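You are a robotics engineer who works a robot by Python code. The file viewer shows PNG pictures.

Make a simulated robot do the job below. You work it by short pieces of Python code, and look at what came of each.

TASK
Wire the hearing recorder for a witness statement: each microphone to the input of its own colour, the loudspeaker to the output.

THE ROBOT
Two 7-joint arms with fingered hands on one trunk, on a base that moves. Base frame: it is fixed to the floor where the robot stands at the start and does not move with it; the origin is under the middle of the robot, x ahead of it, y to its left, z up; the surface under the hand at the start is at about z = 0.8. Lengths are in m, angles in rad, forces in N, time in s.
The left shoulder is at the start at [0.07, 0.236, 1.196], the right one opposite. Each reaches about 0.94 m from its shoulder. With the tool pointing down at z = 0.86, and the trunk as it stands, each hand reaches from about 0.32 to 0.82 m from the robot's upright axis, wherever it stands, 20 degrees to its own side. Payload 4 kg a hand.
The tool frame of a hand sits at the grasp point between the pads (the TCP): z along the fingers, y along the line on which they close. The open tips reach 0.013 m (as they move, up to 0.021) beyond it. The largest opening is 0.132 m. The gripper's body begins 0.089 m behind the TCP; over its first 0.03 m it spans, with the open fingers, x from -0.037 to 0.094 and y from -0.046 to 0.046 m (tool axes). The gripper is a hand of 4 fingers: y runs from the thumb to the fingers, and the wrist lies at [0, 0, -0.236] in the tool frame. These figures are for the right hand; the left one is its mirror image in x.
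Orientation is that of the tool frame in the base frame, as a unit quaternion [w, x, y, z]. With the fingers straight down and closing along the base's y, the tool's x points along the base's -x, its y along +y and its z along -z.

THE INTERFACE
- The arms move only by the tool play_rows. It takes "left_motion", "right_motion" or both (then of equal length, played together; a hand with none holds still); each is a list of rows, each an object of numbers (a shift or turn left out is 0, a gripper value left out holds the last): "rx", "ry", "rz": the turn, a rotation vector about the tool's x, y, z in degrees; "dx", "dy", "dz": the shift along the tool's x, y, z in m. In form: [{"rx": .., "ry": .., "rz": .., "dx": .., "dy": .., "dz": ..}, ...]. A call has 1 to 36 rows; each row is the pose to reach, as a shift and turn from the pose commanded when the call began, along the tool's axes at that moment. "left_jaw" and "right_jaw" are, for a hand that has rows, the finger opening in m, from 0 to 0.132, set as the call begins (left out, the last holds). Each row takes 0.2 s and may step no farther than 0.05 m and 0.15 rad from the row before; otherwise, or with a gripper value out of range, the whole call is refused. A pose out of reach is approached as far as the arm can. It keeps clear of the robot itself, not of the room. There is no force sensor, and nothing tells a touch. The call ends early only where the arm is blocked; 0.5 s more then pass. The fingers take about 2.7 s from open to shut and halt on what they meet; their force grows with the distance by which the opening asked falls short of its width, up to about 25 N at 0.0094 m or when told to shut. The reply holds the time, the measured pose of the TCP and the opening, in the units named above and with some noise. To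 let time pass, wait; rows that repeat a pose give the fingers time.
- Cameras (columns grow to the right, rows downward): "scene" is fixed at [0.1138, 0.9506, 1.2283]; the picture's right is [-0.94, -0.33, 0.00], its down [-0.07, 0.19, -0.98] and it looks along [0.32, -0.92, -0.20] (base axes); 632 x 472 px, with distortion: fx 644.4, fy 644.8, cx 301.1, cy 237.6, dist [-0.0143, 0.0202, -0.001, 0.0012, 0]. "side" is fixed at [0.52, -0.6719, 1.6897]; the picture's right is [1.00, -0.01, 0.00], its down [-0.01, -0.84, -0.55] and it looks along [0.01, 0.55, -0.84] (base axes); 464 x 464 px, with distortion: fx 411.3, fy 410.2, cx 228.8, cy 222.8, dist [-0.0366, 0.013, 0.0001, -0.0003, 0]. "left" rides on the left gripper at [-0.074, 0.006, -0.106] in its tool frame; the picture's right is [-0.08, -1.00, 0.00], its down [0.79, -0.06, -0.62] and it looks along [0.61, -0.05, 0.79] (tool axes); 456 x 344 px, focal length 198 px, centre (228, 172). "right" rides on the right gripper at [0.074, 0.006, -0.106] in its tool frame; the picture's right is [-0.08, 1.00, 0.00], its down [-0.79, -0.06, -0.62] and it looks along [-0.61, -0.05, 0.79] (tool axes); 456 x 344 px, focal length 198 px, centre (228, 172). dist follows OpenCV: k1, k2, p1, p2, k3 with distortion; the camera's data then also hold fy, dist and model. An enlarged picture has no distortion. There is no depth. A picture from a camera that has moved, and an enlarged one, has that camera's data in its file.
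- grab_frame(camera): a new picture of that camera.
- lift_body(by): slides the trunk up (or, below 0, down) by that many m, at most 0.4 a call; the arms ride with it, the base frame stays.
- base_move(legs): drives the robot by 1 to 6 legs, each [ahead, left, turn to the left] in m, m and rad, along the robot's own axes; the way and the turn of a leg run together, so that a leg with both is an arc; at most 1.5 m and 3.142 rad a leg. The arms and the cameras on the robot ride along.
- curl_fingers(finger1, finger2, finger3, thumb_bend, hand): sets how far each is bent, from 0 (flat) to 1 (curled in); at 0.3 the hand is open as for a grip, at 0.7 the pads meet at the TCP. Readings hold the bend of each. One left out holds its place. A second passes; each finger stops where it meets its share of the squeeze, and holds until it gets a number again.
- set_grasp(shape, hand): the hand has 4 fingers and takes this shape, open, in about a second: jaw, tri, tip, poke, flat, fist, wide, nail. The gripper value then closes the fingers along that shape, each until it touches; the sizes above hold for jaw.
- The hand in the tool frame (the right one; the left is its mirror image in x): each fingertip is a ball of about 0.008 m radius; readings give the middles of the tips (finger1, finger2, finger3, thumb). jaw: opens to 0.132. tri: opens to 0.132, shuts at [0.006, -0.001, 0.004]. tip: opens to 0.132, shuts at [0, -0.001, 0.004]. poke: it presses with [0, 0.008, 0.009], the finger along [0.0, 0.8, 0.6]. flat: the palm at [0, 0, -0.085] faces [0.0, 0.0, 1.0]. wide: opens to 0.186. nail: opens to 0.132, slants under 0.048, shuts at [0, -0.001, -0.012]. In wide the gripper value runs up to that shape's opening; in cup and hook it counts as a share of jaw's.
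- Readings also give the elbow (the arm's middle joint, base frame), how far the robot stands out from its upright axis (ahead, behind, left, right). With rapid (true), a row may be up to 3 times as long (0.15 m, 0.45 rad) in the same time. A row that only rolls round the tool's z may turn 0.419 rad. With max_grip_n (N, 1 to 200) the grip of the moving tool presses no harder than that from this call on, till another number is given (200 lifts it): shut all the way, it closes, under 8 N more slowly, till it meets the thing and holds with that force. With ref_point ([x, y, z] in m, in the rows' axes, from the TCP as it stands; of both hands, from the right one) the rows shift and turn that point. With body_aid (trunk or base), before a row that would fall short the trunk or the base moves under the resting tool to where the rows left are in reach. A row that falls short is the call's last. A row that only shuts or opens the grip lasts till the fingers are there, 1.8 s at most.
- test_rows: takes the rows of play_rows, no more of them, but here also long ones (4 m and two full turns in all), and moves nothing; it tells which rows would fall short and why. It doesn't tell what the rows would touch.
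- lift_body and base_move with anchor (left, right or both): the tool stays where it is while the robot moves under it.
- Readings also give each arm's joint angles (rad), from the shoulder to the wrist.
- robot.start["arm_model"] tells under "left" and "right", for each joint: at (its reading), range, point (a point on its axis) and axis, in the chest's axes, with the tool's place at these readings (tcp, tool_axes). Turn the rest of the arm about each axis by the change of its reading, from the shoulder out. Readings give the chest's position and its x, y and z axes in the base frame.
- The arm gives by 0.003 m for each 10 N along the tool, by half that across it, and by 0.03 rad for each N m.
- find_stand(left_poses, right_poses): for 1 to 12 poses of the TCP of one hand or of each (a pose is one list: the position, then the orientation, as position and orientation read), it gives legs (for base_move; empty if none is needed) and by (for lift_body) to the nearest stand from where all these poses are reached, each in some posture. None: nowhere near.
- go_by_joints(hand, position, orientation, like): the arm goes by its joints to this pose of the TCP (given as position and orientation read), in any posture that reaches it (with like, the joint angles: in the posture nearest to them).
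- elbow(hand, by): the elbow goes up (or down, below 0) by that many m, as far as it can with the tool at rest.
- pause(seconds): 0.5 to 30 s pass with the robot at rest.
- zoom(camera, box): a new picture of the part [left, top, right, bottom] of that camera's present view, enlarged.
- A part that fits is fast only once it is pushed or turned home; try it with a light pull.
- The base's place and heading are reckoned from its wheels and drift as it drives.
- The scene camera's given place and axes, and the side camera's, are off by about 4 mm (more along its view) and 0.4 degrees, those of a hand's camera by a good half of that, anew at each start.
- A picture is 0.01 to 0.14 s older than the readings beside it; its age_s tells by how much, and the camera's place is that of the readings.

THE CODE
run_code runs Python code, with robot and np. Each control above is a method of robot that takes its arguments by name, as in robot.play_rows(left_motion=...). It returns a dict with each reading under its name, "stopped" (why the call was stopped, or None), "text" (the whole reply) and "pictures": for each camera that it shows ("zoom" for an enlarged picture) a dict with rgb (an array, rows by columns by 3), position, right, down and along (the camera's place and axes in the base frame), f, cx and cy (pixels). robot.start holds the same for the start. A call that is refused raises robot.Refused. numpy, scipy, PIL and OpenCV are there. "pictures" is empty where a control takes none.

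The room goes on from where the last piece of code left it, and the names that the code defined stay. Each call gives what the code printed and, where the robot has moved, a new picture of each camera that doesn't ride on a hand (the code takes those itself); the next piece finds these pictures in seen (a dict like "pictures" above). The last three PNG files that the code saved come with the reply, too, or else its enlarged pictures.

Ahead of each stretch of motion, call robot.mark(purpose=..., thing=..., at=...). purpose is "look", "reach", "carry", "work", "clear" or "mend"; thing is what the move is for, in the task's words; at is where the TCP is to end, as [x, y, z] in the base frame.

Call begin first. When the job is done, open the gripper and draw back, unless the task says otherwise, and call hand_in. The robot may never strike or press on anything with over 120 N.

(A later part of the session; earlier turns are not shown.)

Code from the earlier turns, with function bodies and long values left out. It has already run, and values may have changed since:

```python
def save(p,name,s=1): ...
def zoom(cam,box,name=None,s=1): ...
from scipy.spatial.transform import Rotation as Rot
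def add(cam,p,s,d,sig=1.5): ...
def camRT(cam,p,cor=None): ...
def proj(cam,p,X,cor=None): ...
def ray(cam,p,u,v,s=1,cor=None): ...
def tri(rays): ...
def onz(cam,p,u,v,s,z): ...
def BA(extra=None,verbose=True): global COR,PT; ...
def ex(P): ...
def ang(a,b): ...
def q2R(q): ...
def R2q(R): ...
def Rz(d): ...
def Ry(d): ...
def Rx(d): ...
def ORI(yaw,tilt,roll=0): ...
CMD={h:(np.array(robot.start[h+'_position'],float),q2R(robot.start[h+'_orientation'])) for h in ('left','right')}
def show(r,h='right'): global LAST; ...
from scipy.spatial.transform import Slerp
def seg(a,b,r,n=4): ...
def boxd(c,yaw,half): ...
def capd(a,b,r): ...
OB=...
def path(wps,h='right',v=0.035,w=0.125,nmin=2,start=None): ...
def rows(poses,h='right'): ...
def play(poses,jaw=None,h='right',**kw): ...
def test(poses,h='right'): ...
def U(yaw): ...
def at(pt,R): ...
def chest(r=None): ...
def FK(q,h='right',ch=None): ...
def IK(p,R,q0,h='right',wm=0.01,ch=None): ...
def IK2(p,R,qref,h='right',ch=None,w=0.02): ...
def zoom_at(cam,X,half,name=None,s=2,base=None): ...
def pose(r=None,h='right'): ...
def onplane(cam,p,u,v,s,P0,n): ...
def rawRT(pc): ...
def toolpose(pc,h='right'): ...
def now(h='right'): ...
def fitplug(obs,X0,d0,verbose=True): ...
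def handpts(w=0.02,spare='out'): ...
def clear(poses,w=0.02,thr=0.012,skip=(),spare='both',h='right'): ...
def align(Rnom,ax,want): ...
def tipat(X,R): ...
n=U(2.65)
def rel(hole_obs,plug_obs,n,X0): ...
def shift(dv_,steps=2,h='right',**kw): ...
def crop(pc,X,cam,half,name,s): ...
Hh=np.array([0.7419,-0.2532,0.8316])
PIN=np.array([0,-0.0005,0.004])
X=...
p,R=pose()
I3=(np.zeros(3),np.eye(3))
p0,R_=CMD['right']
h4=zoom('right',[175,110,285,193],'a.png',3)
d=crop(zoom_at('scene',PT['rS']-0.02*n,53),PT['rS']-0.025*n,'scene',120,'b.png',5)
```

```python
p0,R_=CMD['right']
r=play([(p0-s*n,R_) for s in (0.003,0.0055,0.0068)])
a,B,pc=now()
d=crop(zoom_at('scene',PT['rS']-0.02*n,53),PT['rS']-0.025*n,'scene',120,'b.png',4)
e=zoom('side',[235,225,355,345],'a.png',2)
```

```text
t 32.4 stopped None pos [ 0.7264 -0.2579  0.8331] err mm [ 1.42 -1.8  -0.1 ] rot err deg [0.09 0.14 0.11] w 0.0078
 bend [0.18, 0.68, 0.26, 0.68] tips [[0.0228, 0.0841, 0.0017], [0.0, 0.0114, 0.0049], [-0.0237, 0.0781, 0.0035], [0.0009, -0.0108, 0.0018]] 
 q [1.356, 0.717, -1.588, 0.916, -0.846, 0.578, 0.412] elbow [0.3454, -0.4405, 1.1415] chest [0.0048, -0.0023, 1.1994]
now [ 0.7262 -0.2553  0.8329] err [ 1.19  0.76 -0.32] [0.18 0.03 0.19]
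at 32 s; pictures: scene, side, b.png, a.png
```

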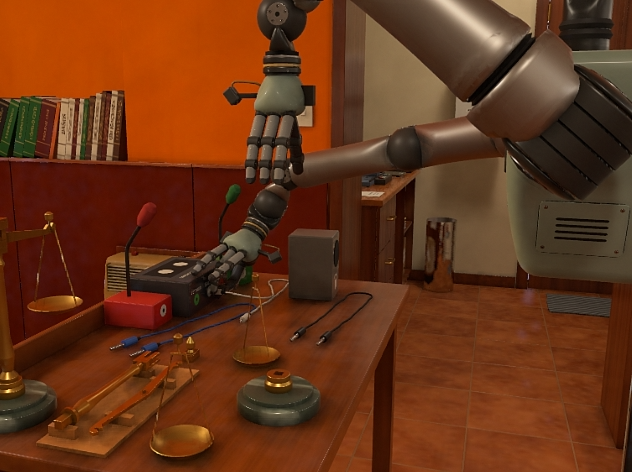

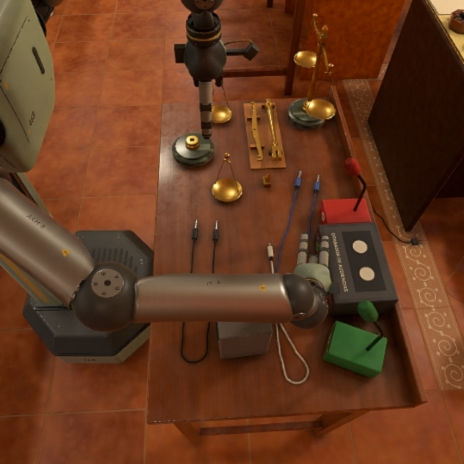

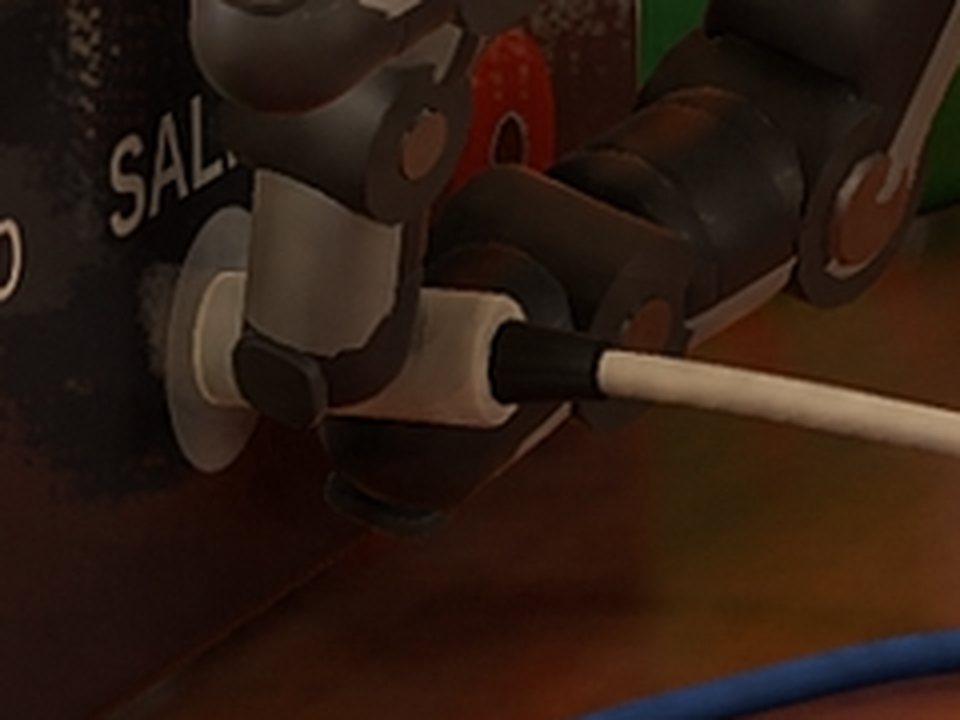

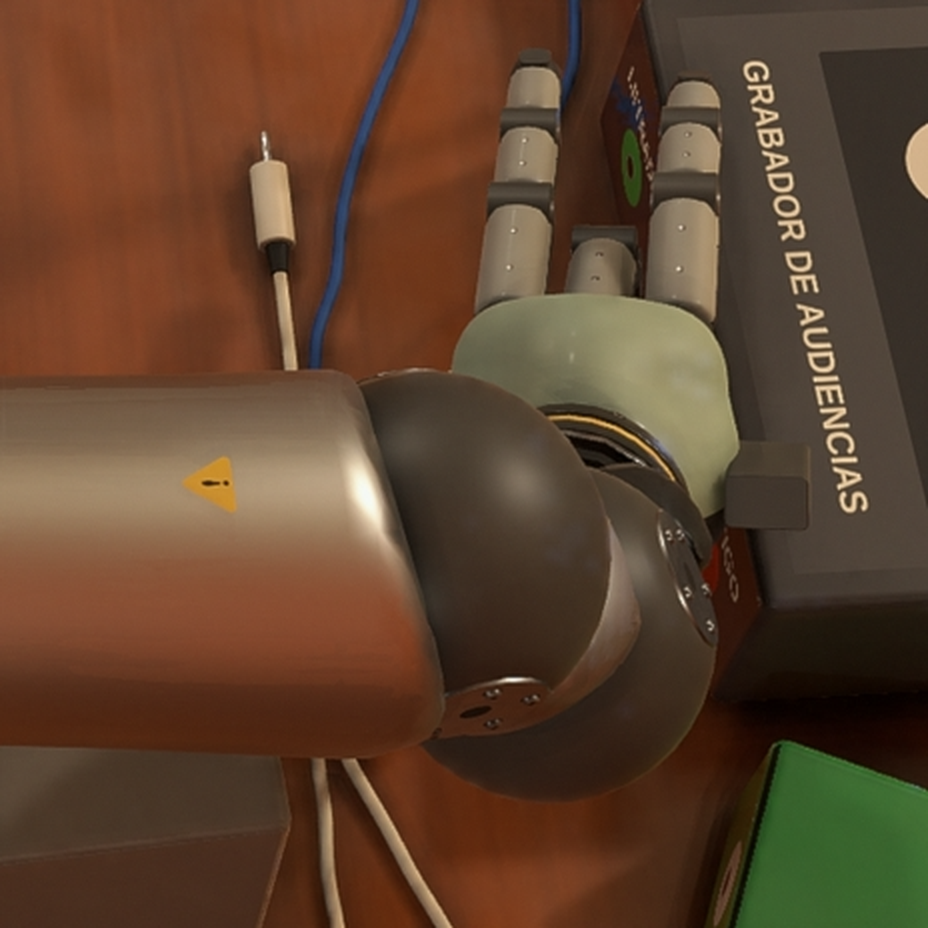

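```python
q=np.array([onz('side',e,u,v,2,0.8059) for u,v in [(264,132),(269,166),(277,241),(281,272)]]); print(q,ang(q[3],q[0]))
yawN=ang(q[3],q[0]); frontN=q[0]-0.0138*U(yawN)
g=frontN-0.016*U(yawN); g[2]=0.8100
Rg=ORI(yawN,28,0)
p0,R_=CMD['right']; out=(p0-0.028*R_[:,2],R_)
sl=Slerp([0,1],Rot.from_matrix([R_,Rg]))
P=[(p0,R_)]*2+path([out,((0.675,-0.225,0.895),sl(0.3).as_matrix()),((0.635,-0.185,0.885),sl(0.8).as_matrix()),at(g+[0,0,0.035],Rg)],w=0.12)
cl=clear(P,0.022,0.02,spare='out'); print(len(P),cl, clear([at(g,Rg)],0.022,0.02,spare='out'))
Rs=ORI(6.4,28,18); test(P+[at(g,Rg),at(g+[0,0,0.05],Rg),at(PT['sp']-0.015*U(6.4),Rs)]); print(clear([at(PT['sp']-0.015*U(6.4),Rs)],0.008,0.02))
```

```text
[[ 0.6285 -0.161   0.8059]
 [ 0.6293 -0.1736  0.8059]
 [ 0.6302 -0.2009  0.8059]
 [ 0.6307 -0.2119  0.8059]] 92.46951254105765
19 {('f2', 'rec'): (0.0067, 0), ('th', 'table'): (0.0074, 0), ('th', 'rec'): (0.0059, 0), ('palm', 'rec'): (0.0178, 0), ('cam', 'spk'): (-0.0007, 3)} {('f2', 'table'): (0.0005, 0), ('th', 'table'): (0.0007, 0), ('f1', 'table'): (0.0055, 0)}
every row is in reach
right fingertips at the last pose, as now bent (base frame): [[0.457, -0.326, 0.849], [0.487, -0.395, 0.835], [0.5, -0.333, 0.866], [0.488, -0.416, 0.83]]
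{('f2', 'spk'): (0.0051, 0), ('th', 'table'): (0.0184, 0), ('th', 'spk'): (0.0045, 0), ('f3', 'spk'): (0.0027, 0), ('box', 'spk'): (0.0114, 0)}
at 32 s; pictures: scene, side
```

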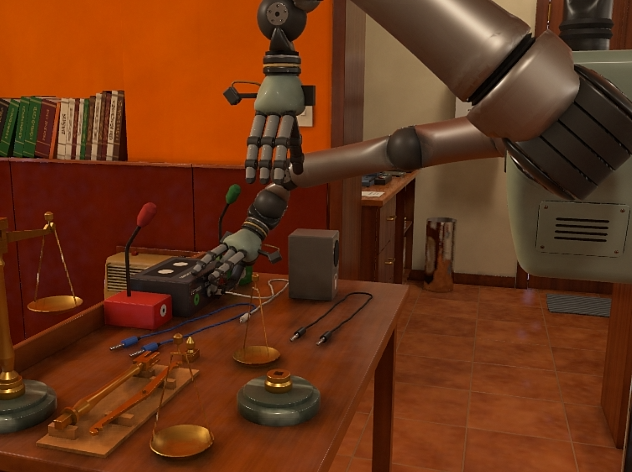

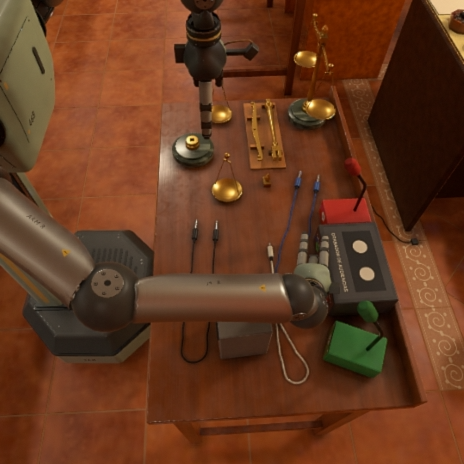

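```python
g=frontN-0.0175*U(yawN); g[2]=0.8098
Rg=ORI(yawN,31,2)
pin0=p0+R_@PIN
Ra=ORI(2.65,18,27); Rb=ORI(12,19,10)
P=[(p0,R_)]*2+path([at(pin0+[-0.001,-0.007,0.014],Ra),at(pin0+[-0.012,-0.002,0.045],Rb),((0.668,-0.198,0.905),ORI(50,24,4)),((0.634,-0.186,0.885),ORI(82,29,2)),at(g+[0,0,0.035],Rg)],w=0.12)
OB['wplug']=capd(Hh-0.004*n,Hh-0.04*n,0.0062)
cl=clear(P,0.022,0.02,spare='out'); print(len(P),cl)
assert min([v[0] for v in cl.values()])>0.001 and cl.get(('cam','spk'),(1,))[0]>0.008
robot.mark(purpose='clear',thing='white plug in the output',at=P[6][0].round(3).tolist())
r=play(P[:7],jaw=0.022)
robot.mark(purpose='reach',thing='second plug of the white lead',at=at(g,Rg)[0].round(3).tolist())
r=play(P[7:])
a,B,pc=now()
h4=zoom('right',[165,70,295,168],'a.png',3)
d=zoom_at('scene',[0.68,-0.22,0.83],70,'b.png',2)
```

```text
20 {('f2', 'rec'): (0.0067, 0), ('f2', 'wplug'): (0.003, 2), ('th', 'table'): (0.0074, 0), ('th', 'rec'): (0.0059, 0), ('th', 'wplug'): (0.0054, 0), ('palm', 'rec'): (0.0178, 0), ('cam', 'spk'): (0.0198, 0)}
t 35.7 stopped None pos [ 0.7152 -0.2576  0.8749] err mm [ 0.04  0.18 -0.17] rot err deg [ 0.04  0.03 -0.31] w 0.0214
 bend [0.02, 0.64, 0.01, 0.64] tips [[0.0232, 0.1006, -0.0106], [0.0002, 0.0189, 0.0047], [-0.0233, 0.102, -0.0124], [0.0001, -0.0212, 0.0041]] 
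 q [1.59, 0.689, -1.71, 1.208, -1.075, 0.119, 0.419] elbow [0.3537, -0.4293, 1.2033] chest [0.0043, -0.0011, 1.1996]
t 38.9 stopped None pos [ 0.6299 -0.1935  0.8484] err mm [0.33 0.85 0.16] rot err deg [ 0.14 -0.05 -0.08] w 0.0214
 bend [0.02, 0.64, 0.01, 0.64] tips [[0.0232, 0.1006, -0.0106], [0.0002, 0.0189, 0.0047], [-0.0233, 0.102, -0.0124], [0.0001, -0.0212, 0.0041]] 
 q [1.62, 0.66, -1.939, 1.215, -0.967, 0.623, -0.916] elbow [0.3617, -0.4248, 1.2066] chest [0.005, -0.0018, 1.2028]
now [ 0.6301 -0.1937  0.8483] err [0.55 0.69 0.07] [0.25 0.05 0.01]
at 39 s; pictures: scene, side, a.png, b.png
```

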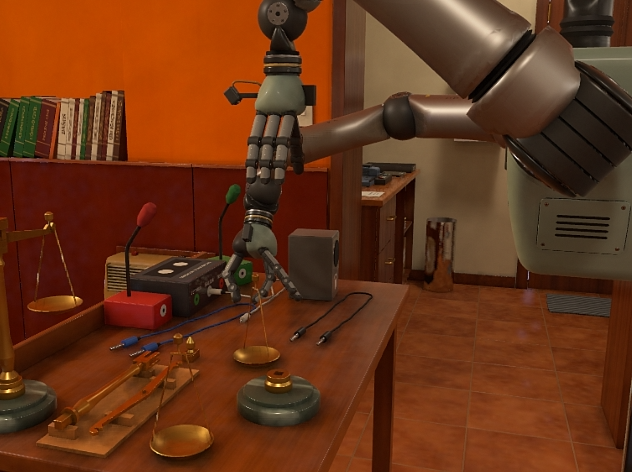

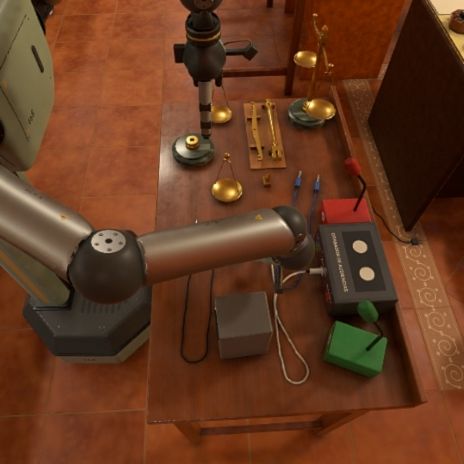

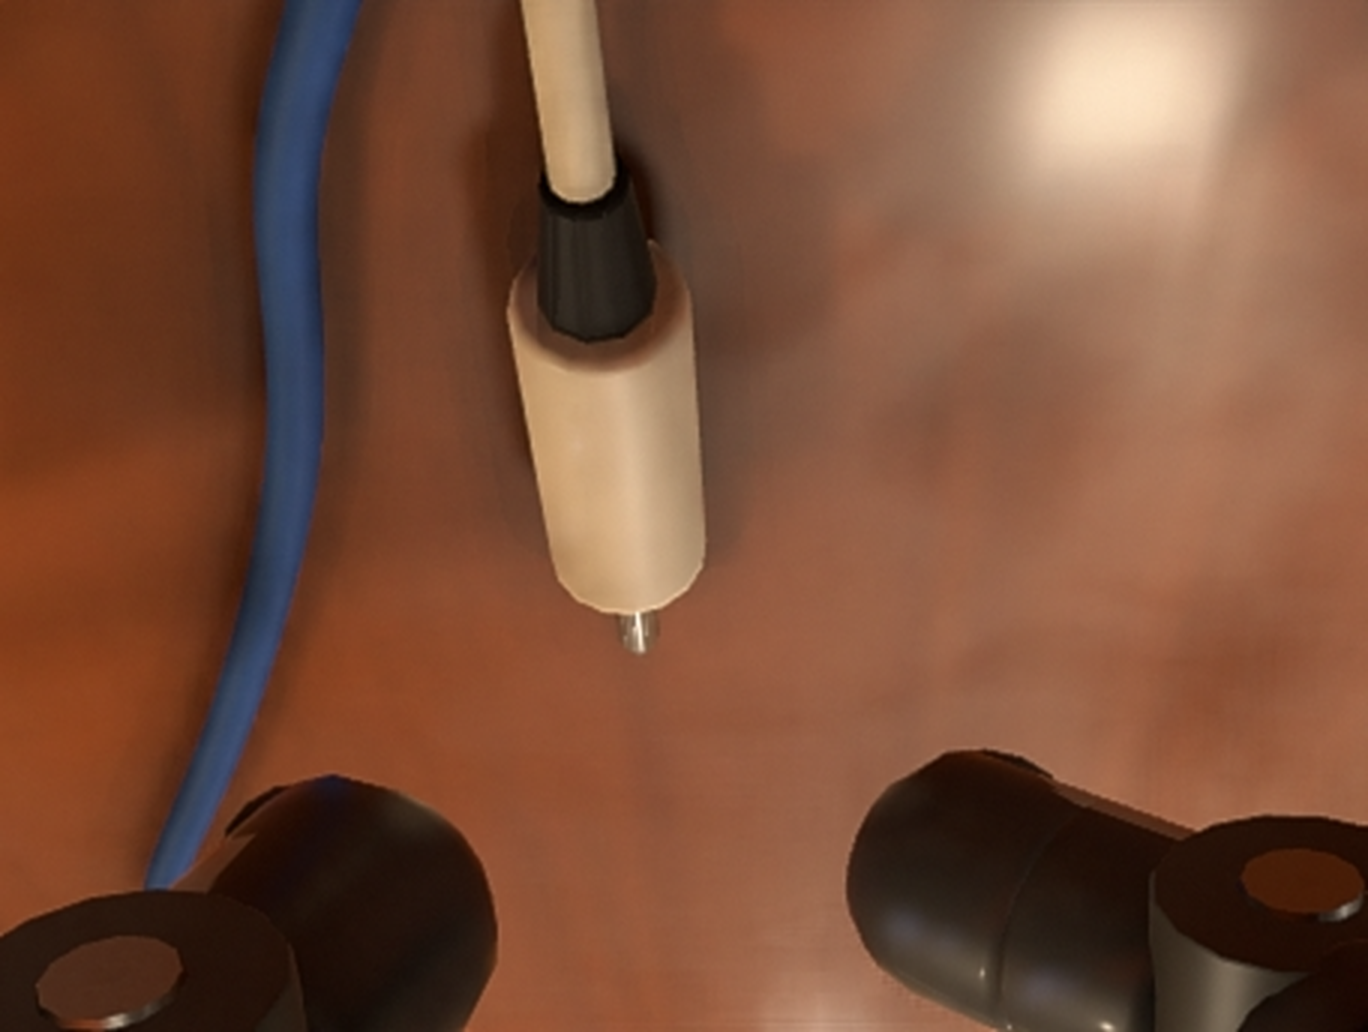

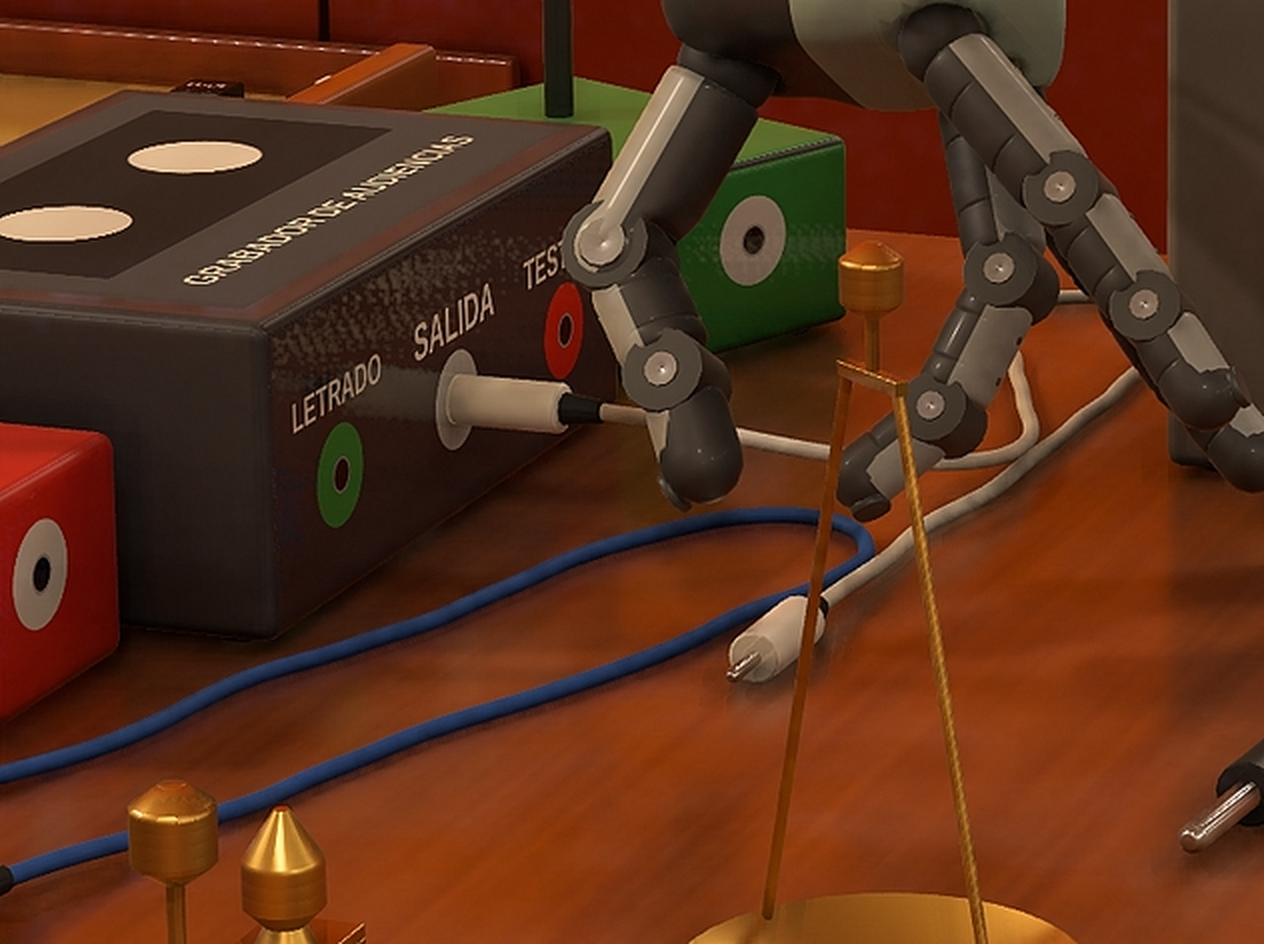

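```python
X,dv=fitplug([('right',h4,3,0.0005,639,643,4),('right',h4,3,0.0418,600,305,4),('right',h4,3,0.052,585,183,4),('scene',d,2,0,730,676,2),('scene',d,2,0.0138,753,657,3)],q[0],U(92))
print('blue',[onz('right',h4,u,v,3,0.802) for u,v in [(293,300),(295,420),(280,560)]], 'plug by hand cam',[onz('right',h4,u,v,3,0.8059) for u,v in [(639,643),(600,305)]])
yawN=np.degrees(np.arctan2(dv[1],dv[0])); 
g=X-(0.0138+0.0175)*dv; g[2]=0.8092; g[0]-=0.0035
Rg=ORI(yawN,31,2)
r=play(path([at(g,Rg)],v=0.012),jaw=0.018)
a,B,pc=now()
h4=zoom('right',[175,110,285,193],'a.png',3)
d=crop(zoom_at('scene',g,53),g,'scene',150,'b.png',4)
```

```text
tip [ 0.6292 -0.1611  0.8057] yaw,pitch [91.94 -0.55] res [ 0.8 -0.2 -0.1 -0.8  0.1  0.6 -1.  -0.2 -0.3 -0.5]
blue [array([ 0.651 , -0.2006,  0.802 ]), array([ 0.6531, -0.1884,  0.802 ]), array([ 0.6575, -0.1717,  0.802 ])] plug by hand cam [array([ 0.6295, -0.1618,  0.8059]), array([ 0.6306, -0.2024,  0.8059])]
t 40.2 stopped None pos [ 0.6272 -0.1925  0.8162] err mm [0.79 1.95 3.56] rot err deg [-0.12 -0.3  -0.2 ] w 0.0162
 bend [0.04, 0.65, 0.02, 0.65] tips [[0.0228, 0.0985, -0.0096], [-0.0002, 0.0159, 0.0049], [-0.0229, 0.0998, -0.0105], [-0.0007, -0.0172, 0.0031]] 
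 q [1.599, 0.648, -2.0, 1.213, -0.873, 0.62, -0.881] elbow [0.3642, -0.4225, 1.1947] chest [0.0046, -0.001, 1.1974]
now [ 0.6291 -0.1923  0.816 ] err [2.71 2.12 3.4 ] [-0.04 -0.33  0.13]
at 40 s; pictures: scene, side, a.png, b.png
```

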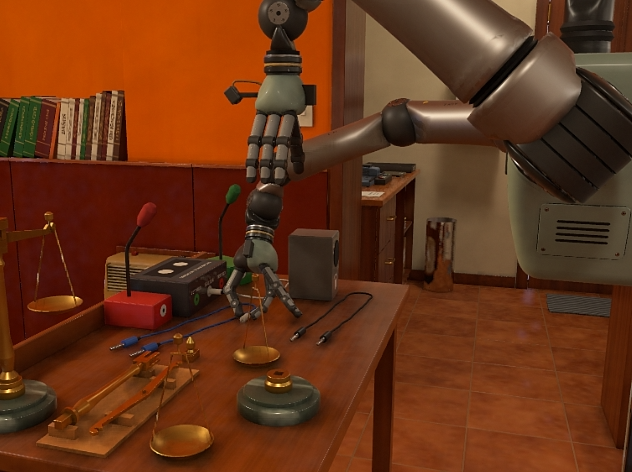

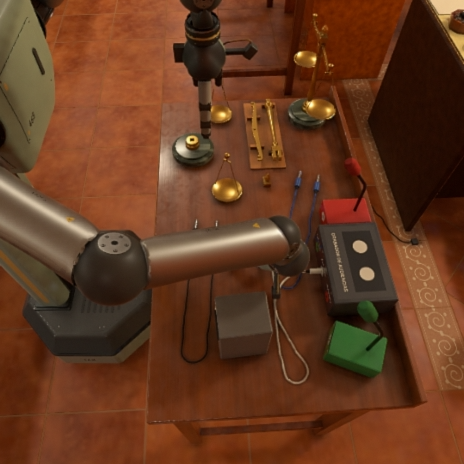

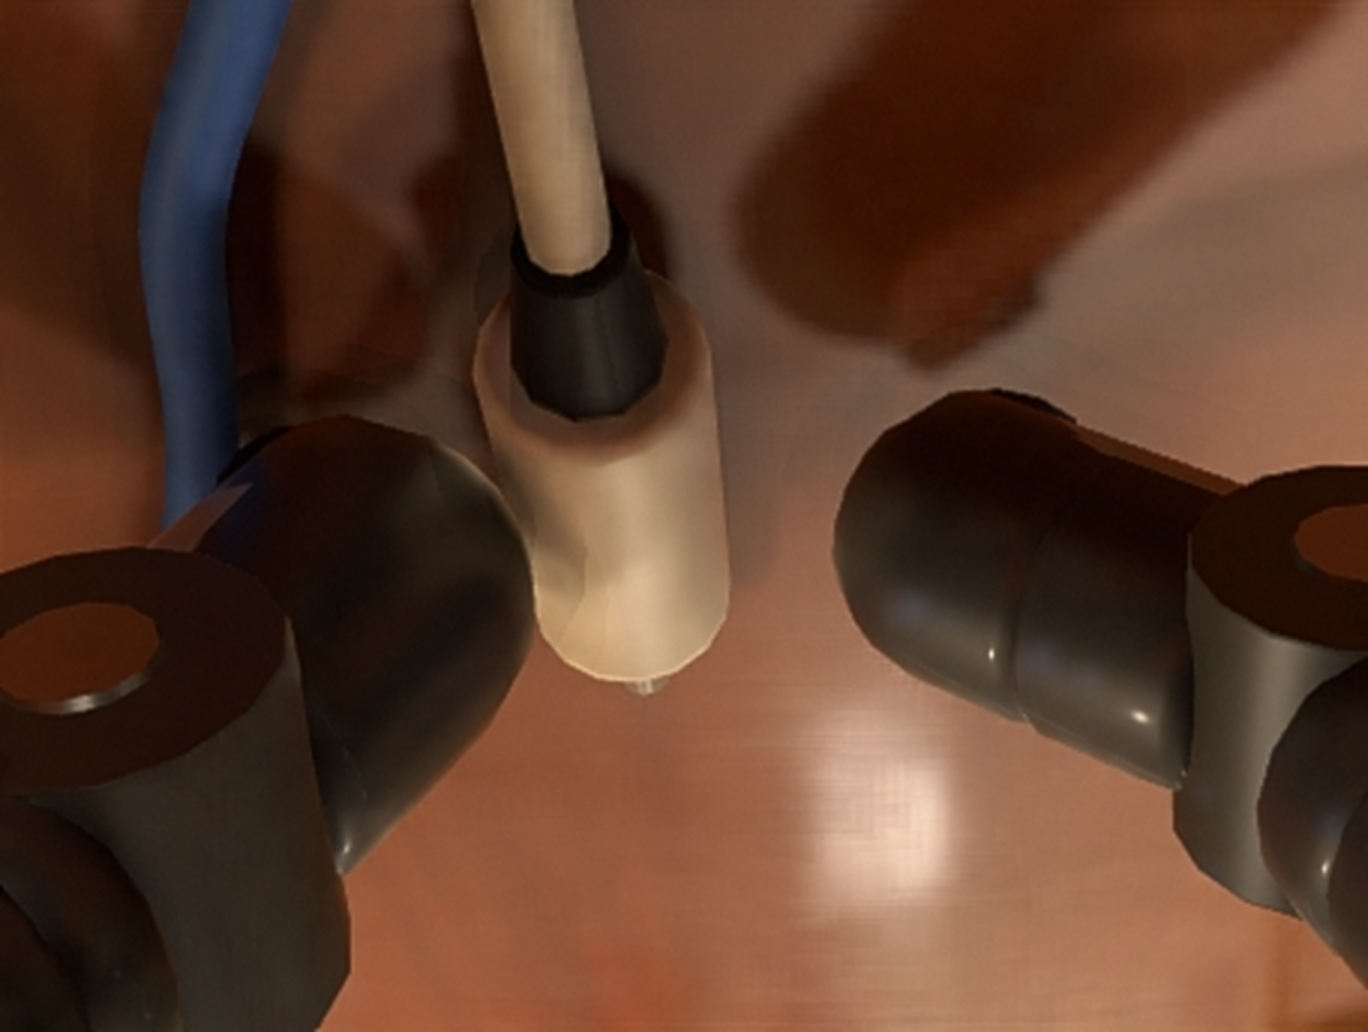

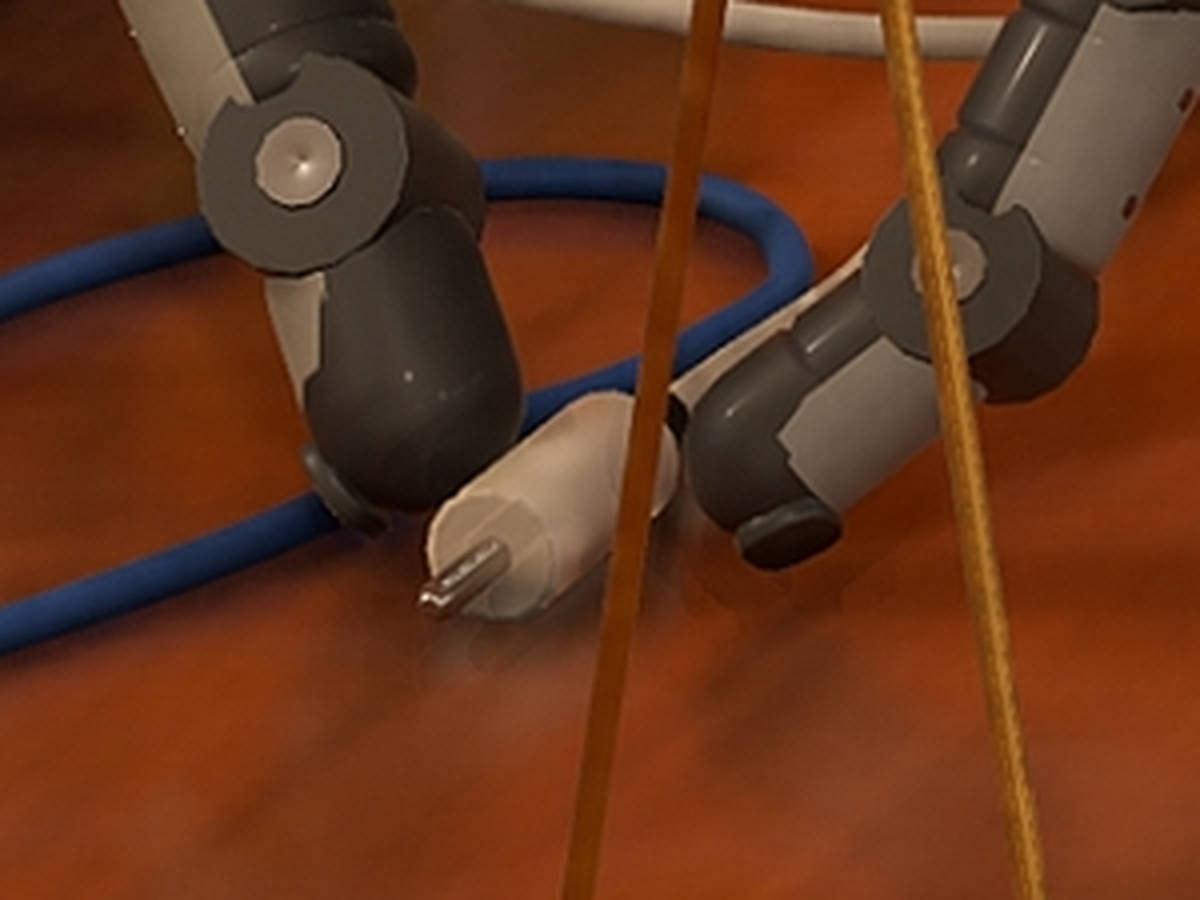

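```python
p,R=pose()
for nm,(u,v),xo in [('th nail low',(372,537),-.004),('th nail upper',(308,452),-.004),('th ball',(420,410),0),('f2 ball',(772,452),0),('f2 nail low',(765,568),-.004)]:
    Xq=onplane('scene',d,u,v,4,p+R[:,0]*xo,R[:,0]); print(nm,R.T@(Xq-p),Xq)
print('blue',[onz('right',h4,u,v,3,0.802) for u,v in [(190,250),(198,420),(198,500)]],'plug',onz('right',h4,592,367,3,0.8059))
print(onz('scene',d,300,520,4,0.802))
```

```text
th nail low [-0.004  -0.0163  0.0166] [ 0.6428 -0.1801  0.8035]
th nail upper [-0.004  -0.0234  0.0097] [ 0.6501 -0.1834  0.8092]
th ball [-0.     -0.0156  0.0046] [ 0.6426 -0.1897  0.8118]
f2 ball [-0.      0.0168  0.0058] [ 0.6101 -0.19    0.8117]
f2 nail low [-0.004   0.0195  0.0166] [ 0.607  -0.1812  0.8046]
blue [array([ 0.65  , -0.2091,  0.802 ]), array([ 0.653 , -0.1928,  0.802 ]), array([ 0.6549, -0.1836,  0.802 ])] plug [ 0.6312 -0.2019  0.8059]
[ 0.6523 -0.1862  0.802 ]
at 40 s; pictures: none, as the robot has not moved
```

```python
p0,R_=CMD['right']
r=play([(p0+[0,0,0.001],R_)],jaw=0.0,max_grip_n=15)
ns=U(6.4)
robot.mark(purpose='carry',thing='white plug to the loudspeaker',at=(PT['sp']-0.045*ns).round(3).tolist())
p0,R_=CMD['right']
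r=play([(p0+[0,0,z],R_) for z in (0.005,0.012,0.02,0.029,0.038,0.044)])
a,B,pc=now()
h4=zoom('right',[175,110,285,193],'a.png',3)
d=crop(zoom_at('scene',a,53),a,'scene',150,'b.png',4)
e=zoom('side',[160,200,360,400],'c.png',2)
```

```text
t 40.9 stopped None pos [ 0.6268 -0.1934  0.8163] err mm [0.39 1.05 2.66] rot err deg [ 0.04 -0.34 -0.05] w 0.0038
 bend [0.01, 0.68, 0.03, 0.68] tips [[0.0228, 0.1027, -0.0117], [0.0006, 0.0097, 0.0061], [-0.0222, 0.0993, -0.009], [0.0001, -0.014, 0.0036]] 
 q [1.6, 0.649, -1.998, 1.215, -0.873, 0.616, -0.88] elbow [0.3648, -0.4229, 1.1938] chest [0.0043, -0.0019, 1.1971]
t 43.1 stopped None pos [ 0.6259 -0.194   0.8585] err mm [-0.51  0.45  0.86] rot err deg [-0.2  -0.11  0.02] w 0.0
 bend [0.25, 0.72, 0.16, 0.71] tips [[0.0225, 0.0796, 0.0028], [-0.0002, 0.0041, 0.004], [-0.0228, 0.087, -0.0002], [0.0009, -0.0071, 0.0016]] 
 q [1.676, 0.674, -1.981, 1.265, -0.944, 0.634, -0.862] elbow [0.3587, -0.4284, 1.2143] chest [0.0045, -0.002, 1.1971]
now [ 0.6281 -0.1941  0.8584] err [1.67 0.37 0.78] [-0.09  0.01  0.09]
at 43 s; pictures: scene, side, a.png, b.png, c.png
```

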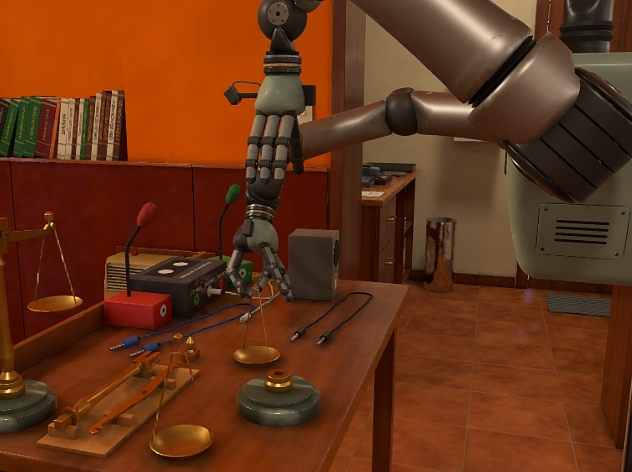

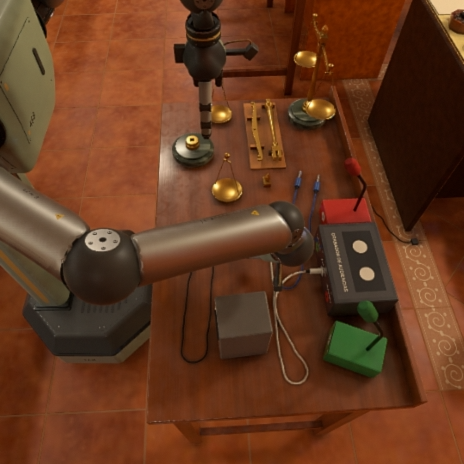

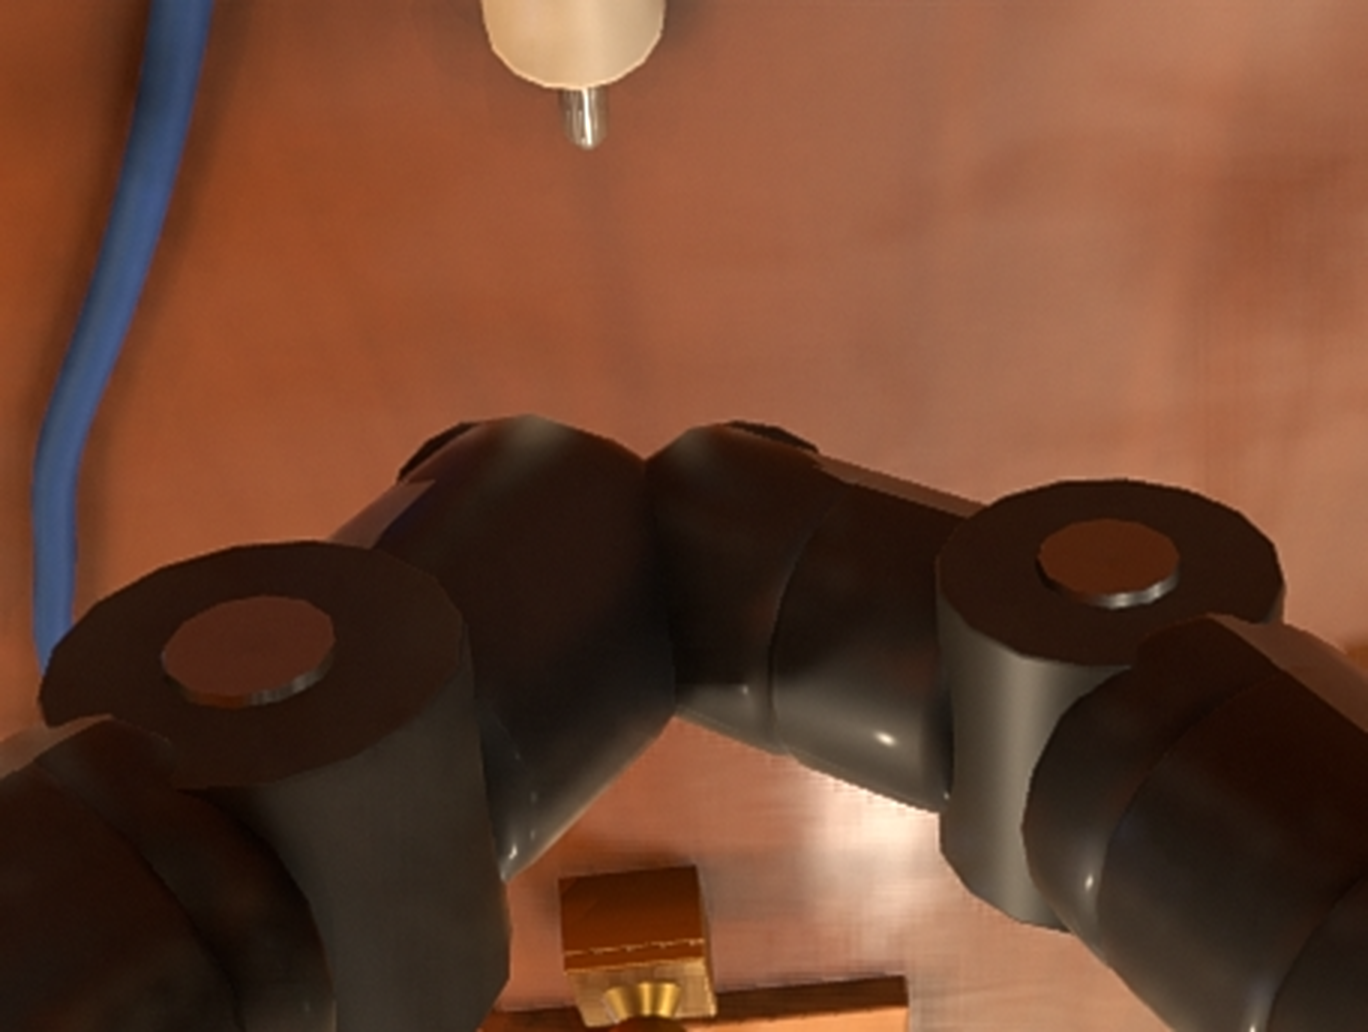

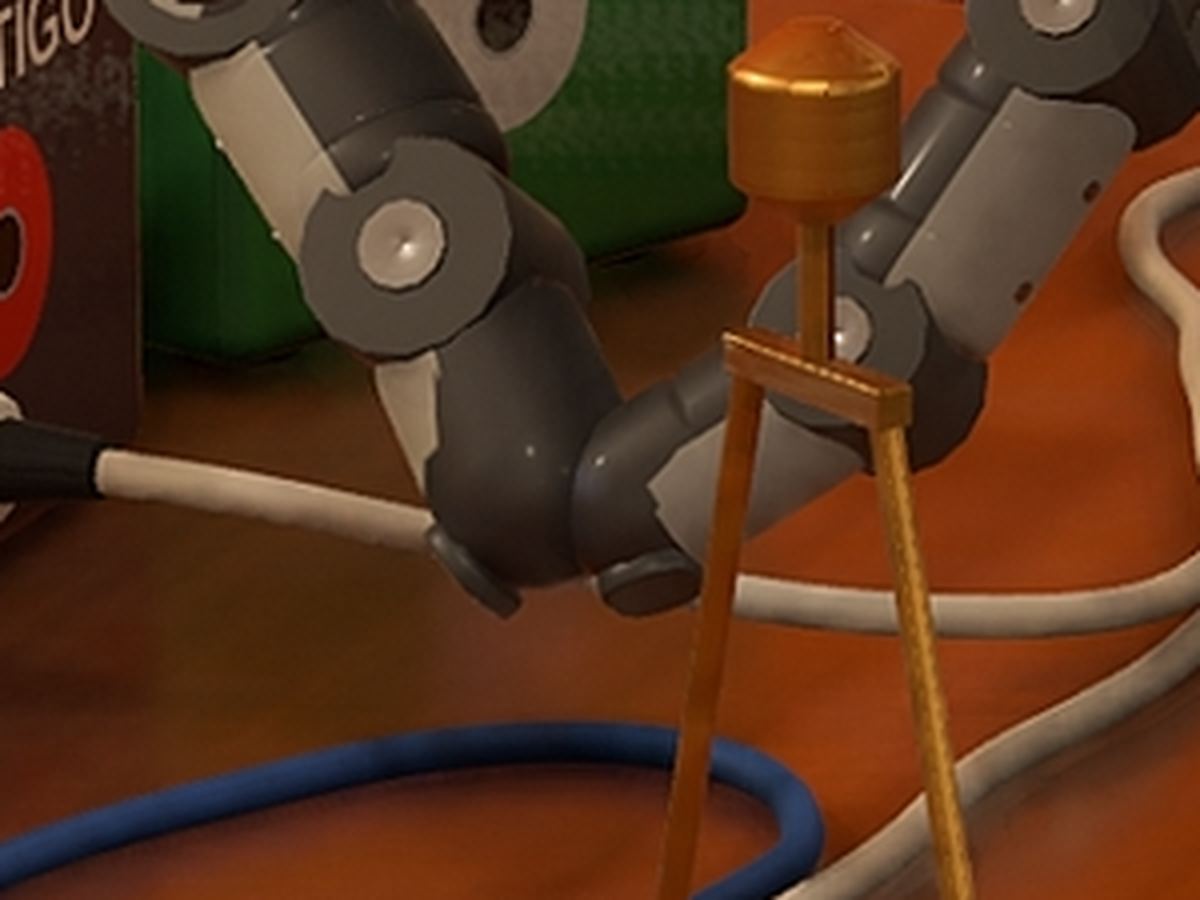

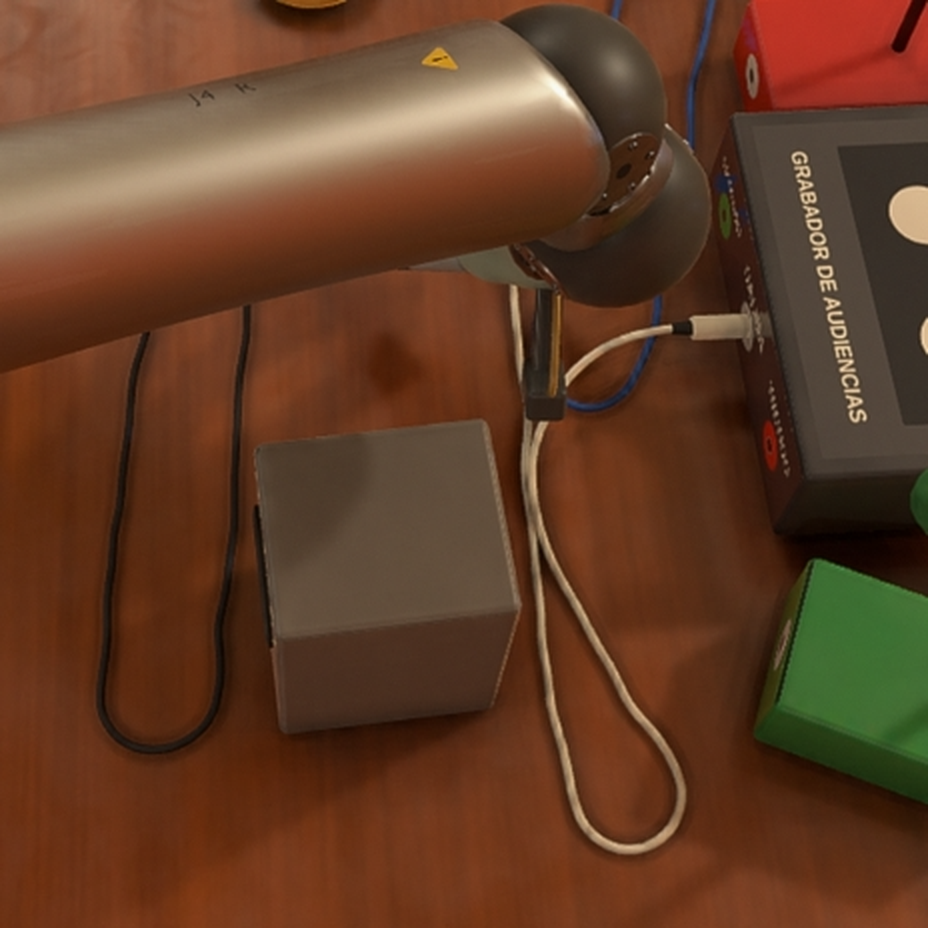

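```python
h4=zoom('right',[165,50,295,148],'a.png',3)
d=crop(zoom_at('scene',g,53),g,'scene',150,'b.png',4)
OB['disc']=boxd(PT['sp']+[0,0,0.068]-0.0015*ns,6.4,[.0015,.031,.031])
for th,ph in ((18,20),(18,30),(18,38),(20,30),(20,38),(22,30),(30,10),(30,20)):
    Rs=ORI(6.4,th,ph); print(th,ph,clear([at(PT['sp']-0.0235*ns-0.004*Rs@np.array([0,0,1]),Rs)],0.008,0.012))
```

```text
18 20 {('f3', 'spk'): (0.0032, 0), ('f3', 'disc'): (0.0057, 0), ('box', 'spk'): (0.0012, 0)}
18 30 {('f3', 'spk'): (-0.0005, 0), ('f3', 'disc'): (0.0016, 0), ('box', 'spk'): (0.0087, 0)}
18 38 {('f3', 'spk'): (-0.0021, 0), ('f3', 'disc'): (0.0006, 0)}
20 30 {('f3', 'spk'): (0.0004, 0), ('f3', 'disc'): (0.0032, 0), ('box', 'spk'): (0.0115, 0)}
20 38 {('f3', 'spk'): (-0.0011, 0), ('f3', 'disc'): (0.0011, 0)}
22 30 {('f3', 'spk'): (0.0013, 0), ('f3', 'disc'): (0.0047, 0)}
30 10 {}
30 20 {('f3', 'spk'): (0.0115, 0)}
at 43 s; pictures: a.png, b.png
```

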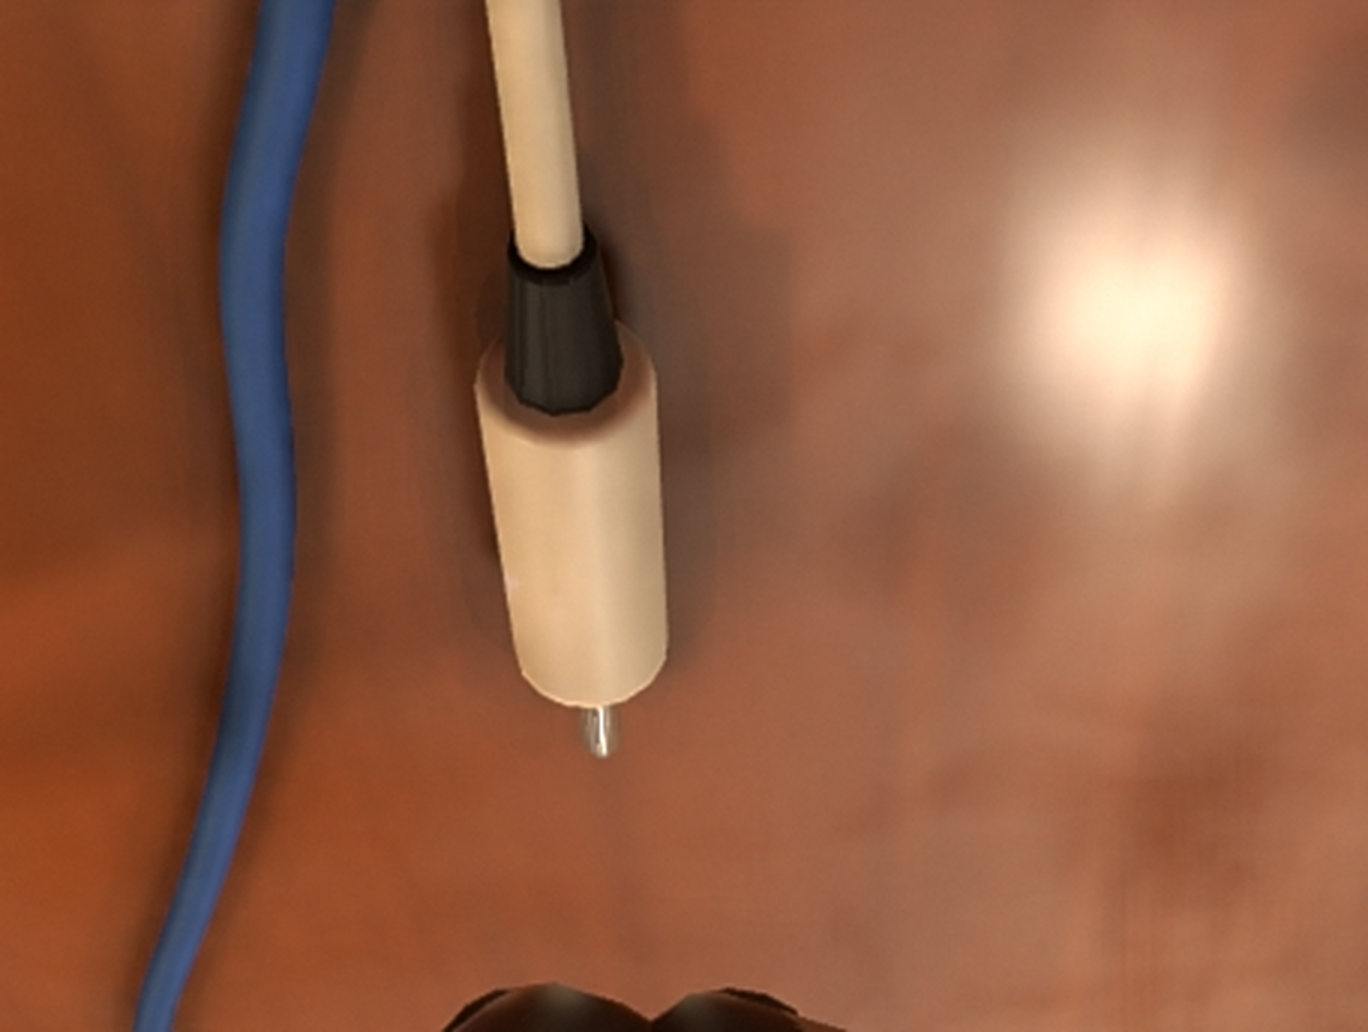

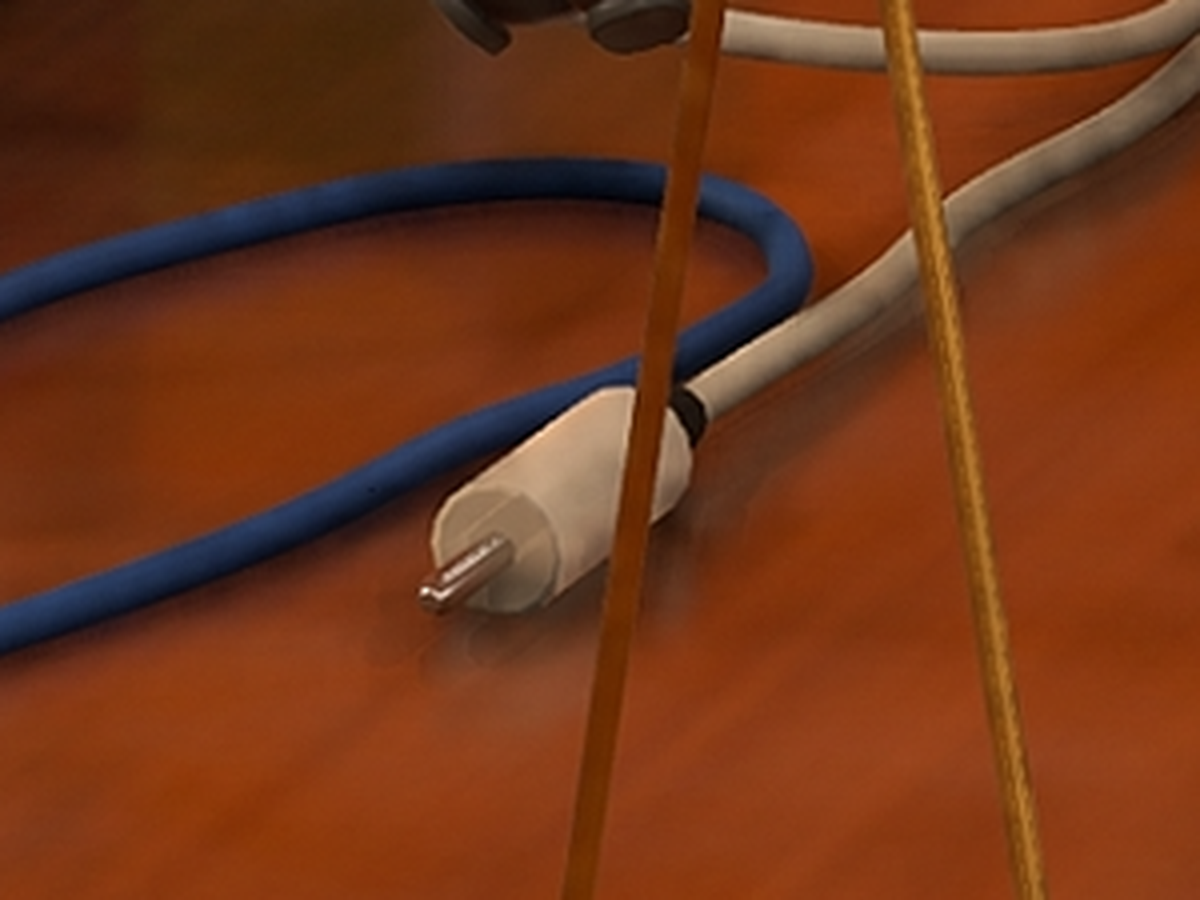

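```python
X,dv=fitplug([('right',h4,3,0.0005,601,748,4),('right',h4,3,0.0418,566,380,4),('right',h4,3,0.052,552,250,4),('scene',d,4,0,427,598,4),('scene',d,4,0.0138,494,550,5)],X,U(92))
yawN=np.degrees(np.arctan2(dv[1],dv[0]))
g=X-(0.0138+0.020)*dv; g[2]=0.8075; g[0]-=0.0018
Rg=ORI(yawN,21,-1.5)
robot.mark(purpose='mend',thing='second plug of the white lead',at=at(g,Rg)[0].round(3).tolist())
r=play(path([at(g+[0,0,0.025],Rg),at(g,Rg)],v=0.010),jaw=0.020)
a,B,pc=now()
h4=zoom('right',[175,110,285,193],'a.png',3)
d=crop(zoom_at('scene',g,53),g,'scene',150,'b.png',4)
```

```text
tip [ 0.6299 -0.1625  0.8053] yaw,pitch [90.27 -0.18] res [ 1.  -0.3 -0.1 -0.7  0.1  0.4 -0.8  0.1 -0.5 -0.6]
t 44.8 stopped None pos [ 0.6285 -0.197   0.8159] err mm [0.85 0.75 4.68] rot err deg [ 0.19 -0.5  -0.14] w 0.0213
 bend [0.02, 0.64, 0.02, 0.63] tips [[0.0227, 0.1021, -0.012], [0.0006, 0.0186, 0.0047], [-0.0236, 0.1023, -0.0126], [0.0003, -0.0189, 0.0027]] 
 q [1.646, 0.646, -2.004, 1.335, -0.922, 0.396, -0.798] elbow [0.3654, -0.421, 1.2064] chest [0.0043, -0.0013, 1.1977]
now [ 0.6298 -0.1964  0.8153] err [2.13 1.39 4.09] [ 0.1  -0.33 -0.02]
at 45 s; pictures: scene, side, a.png, b.png
```

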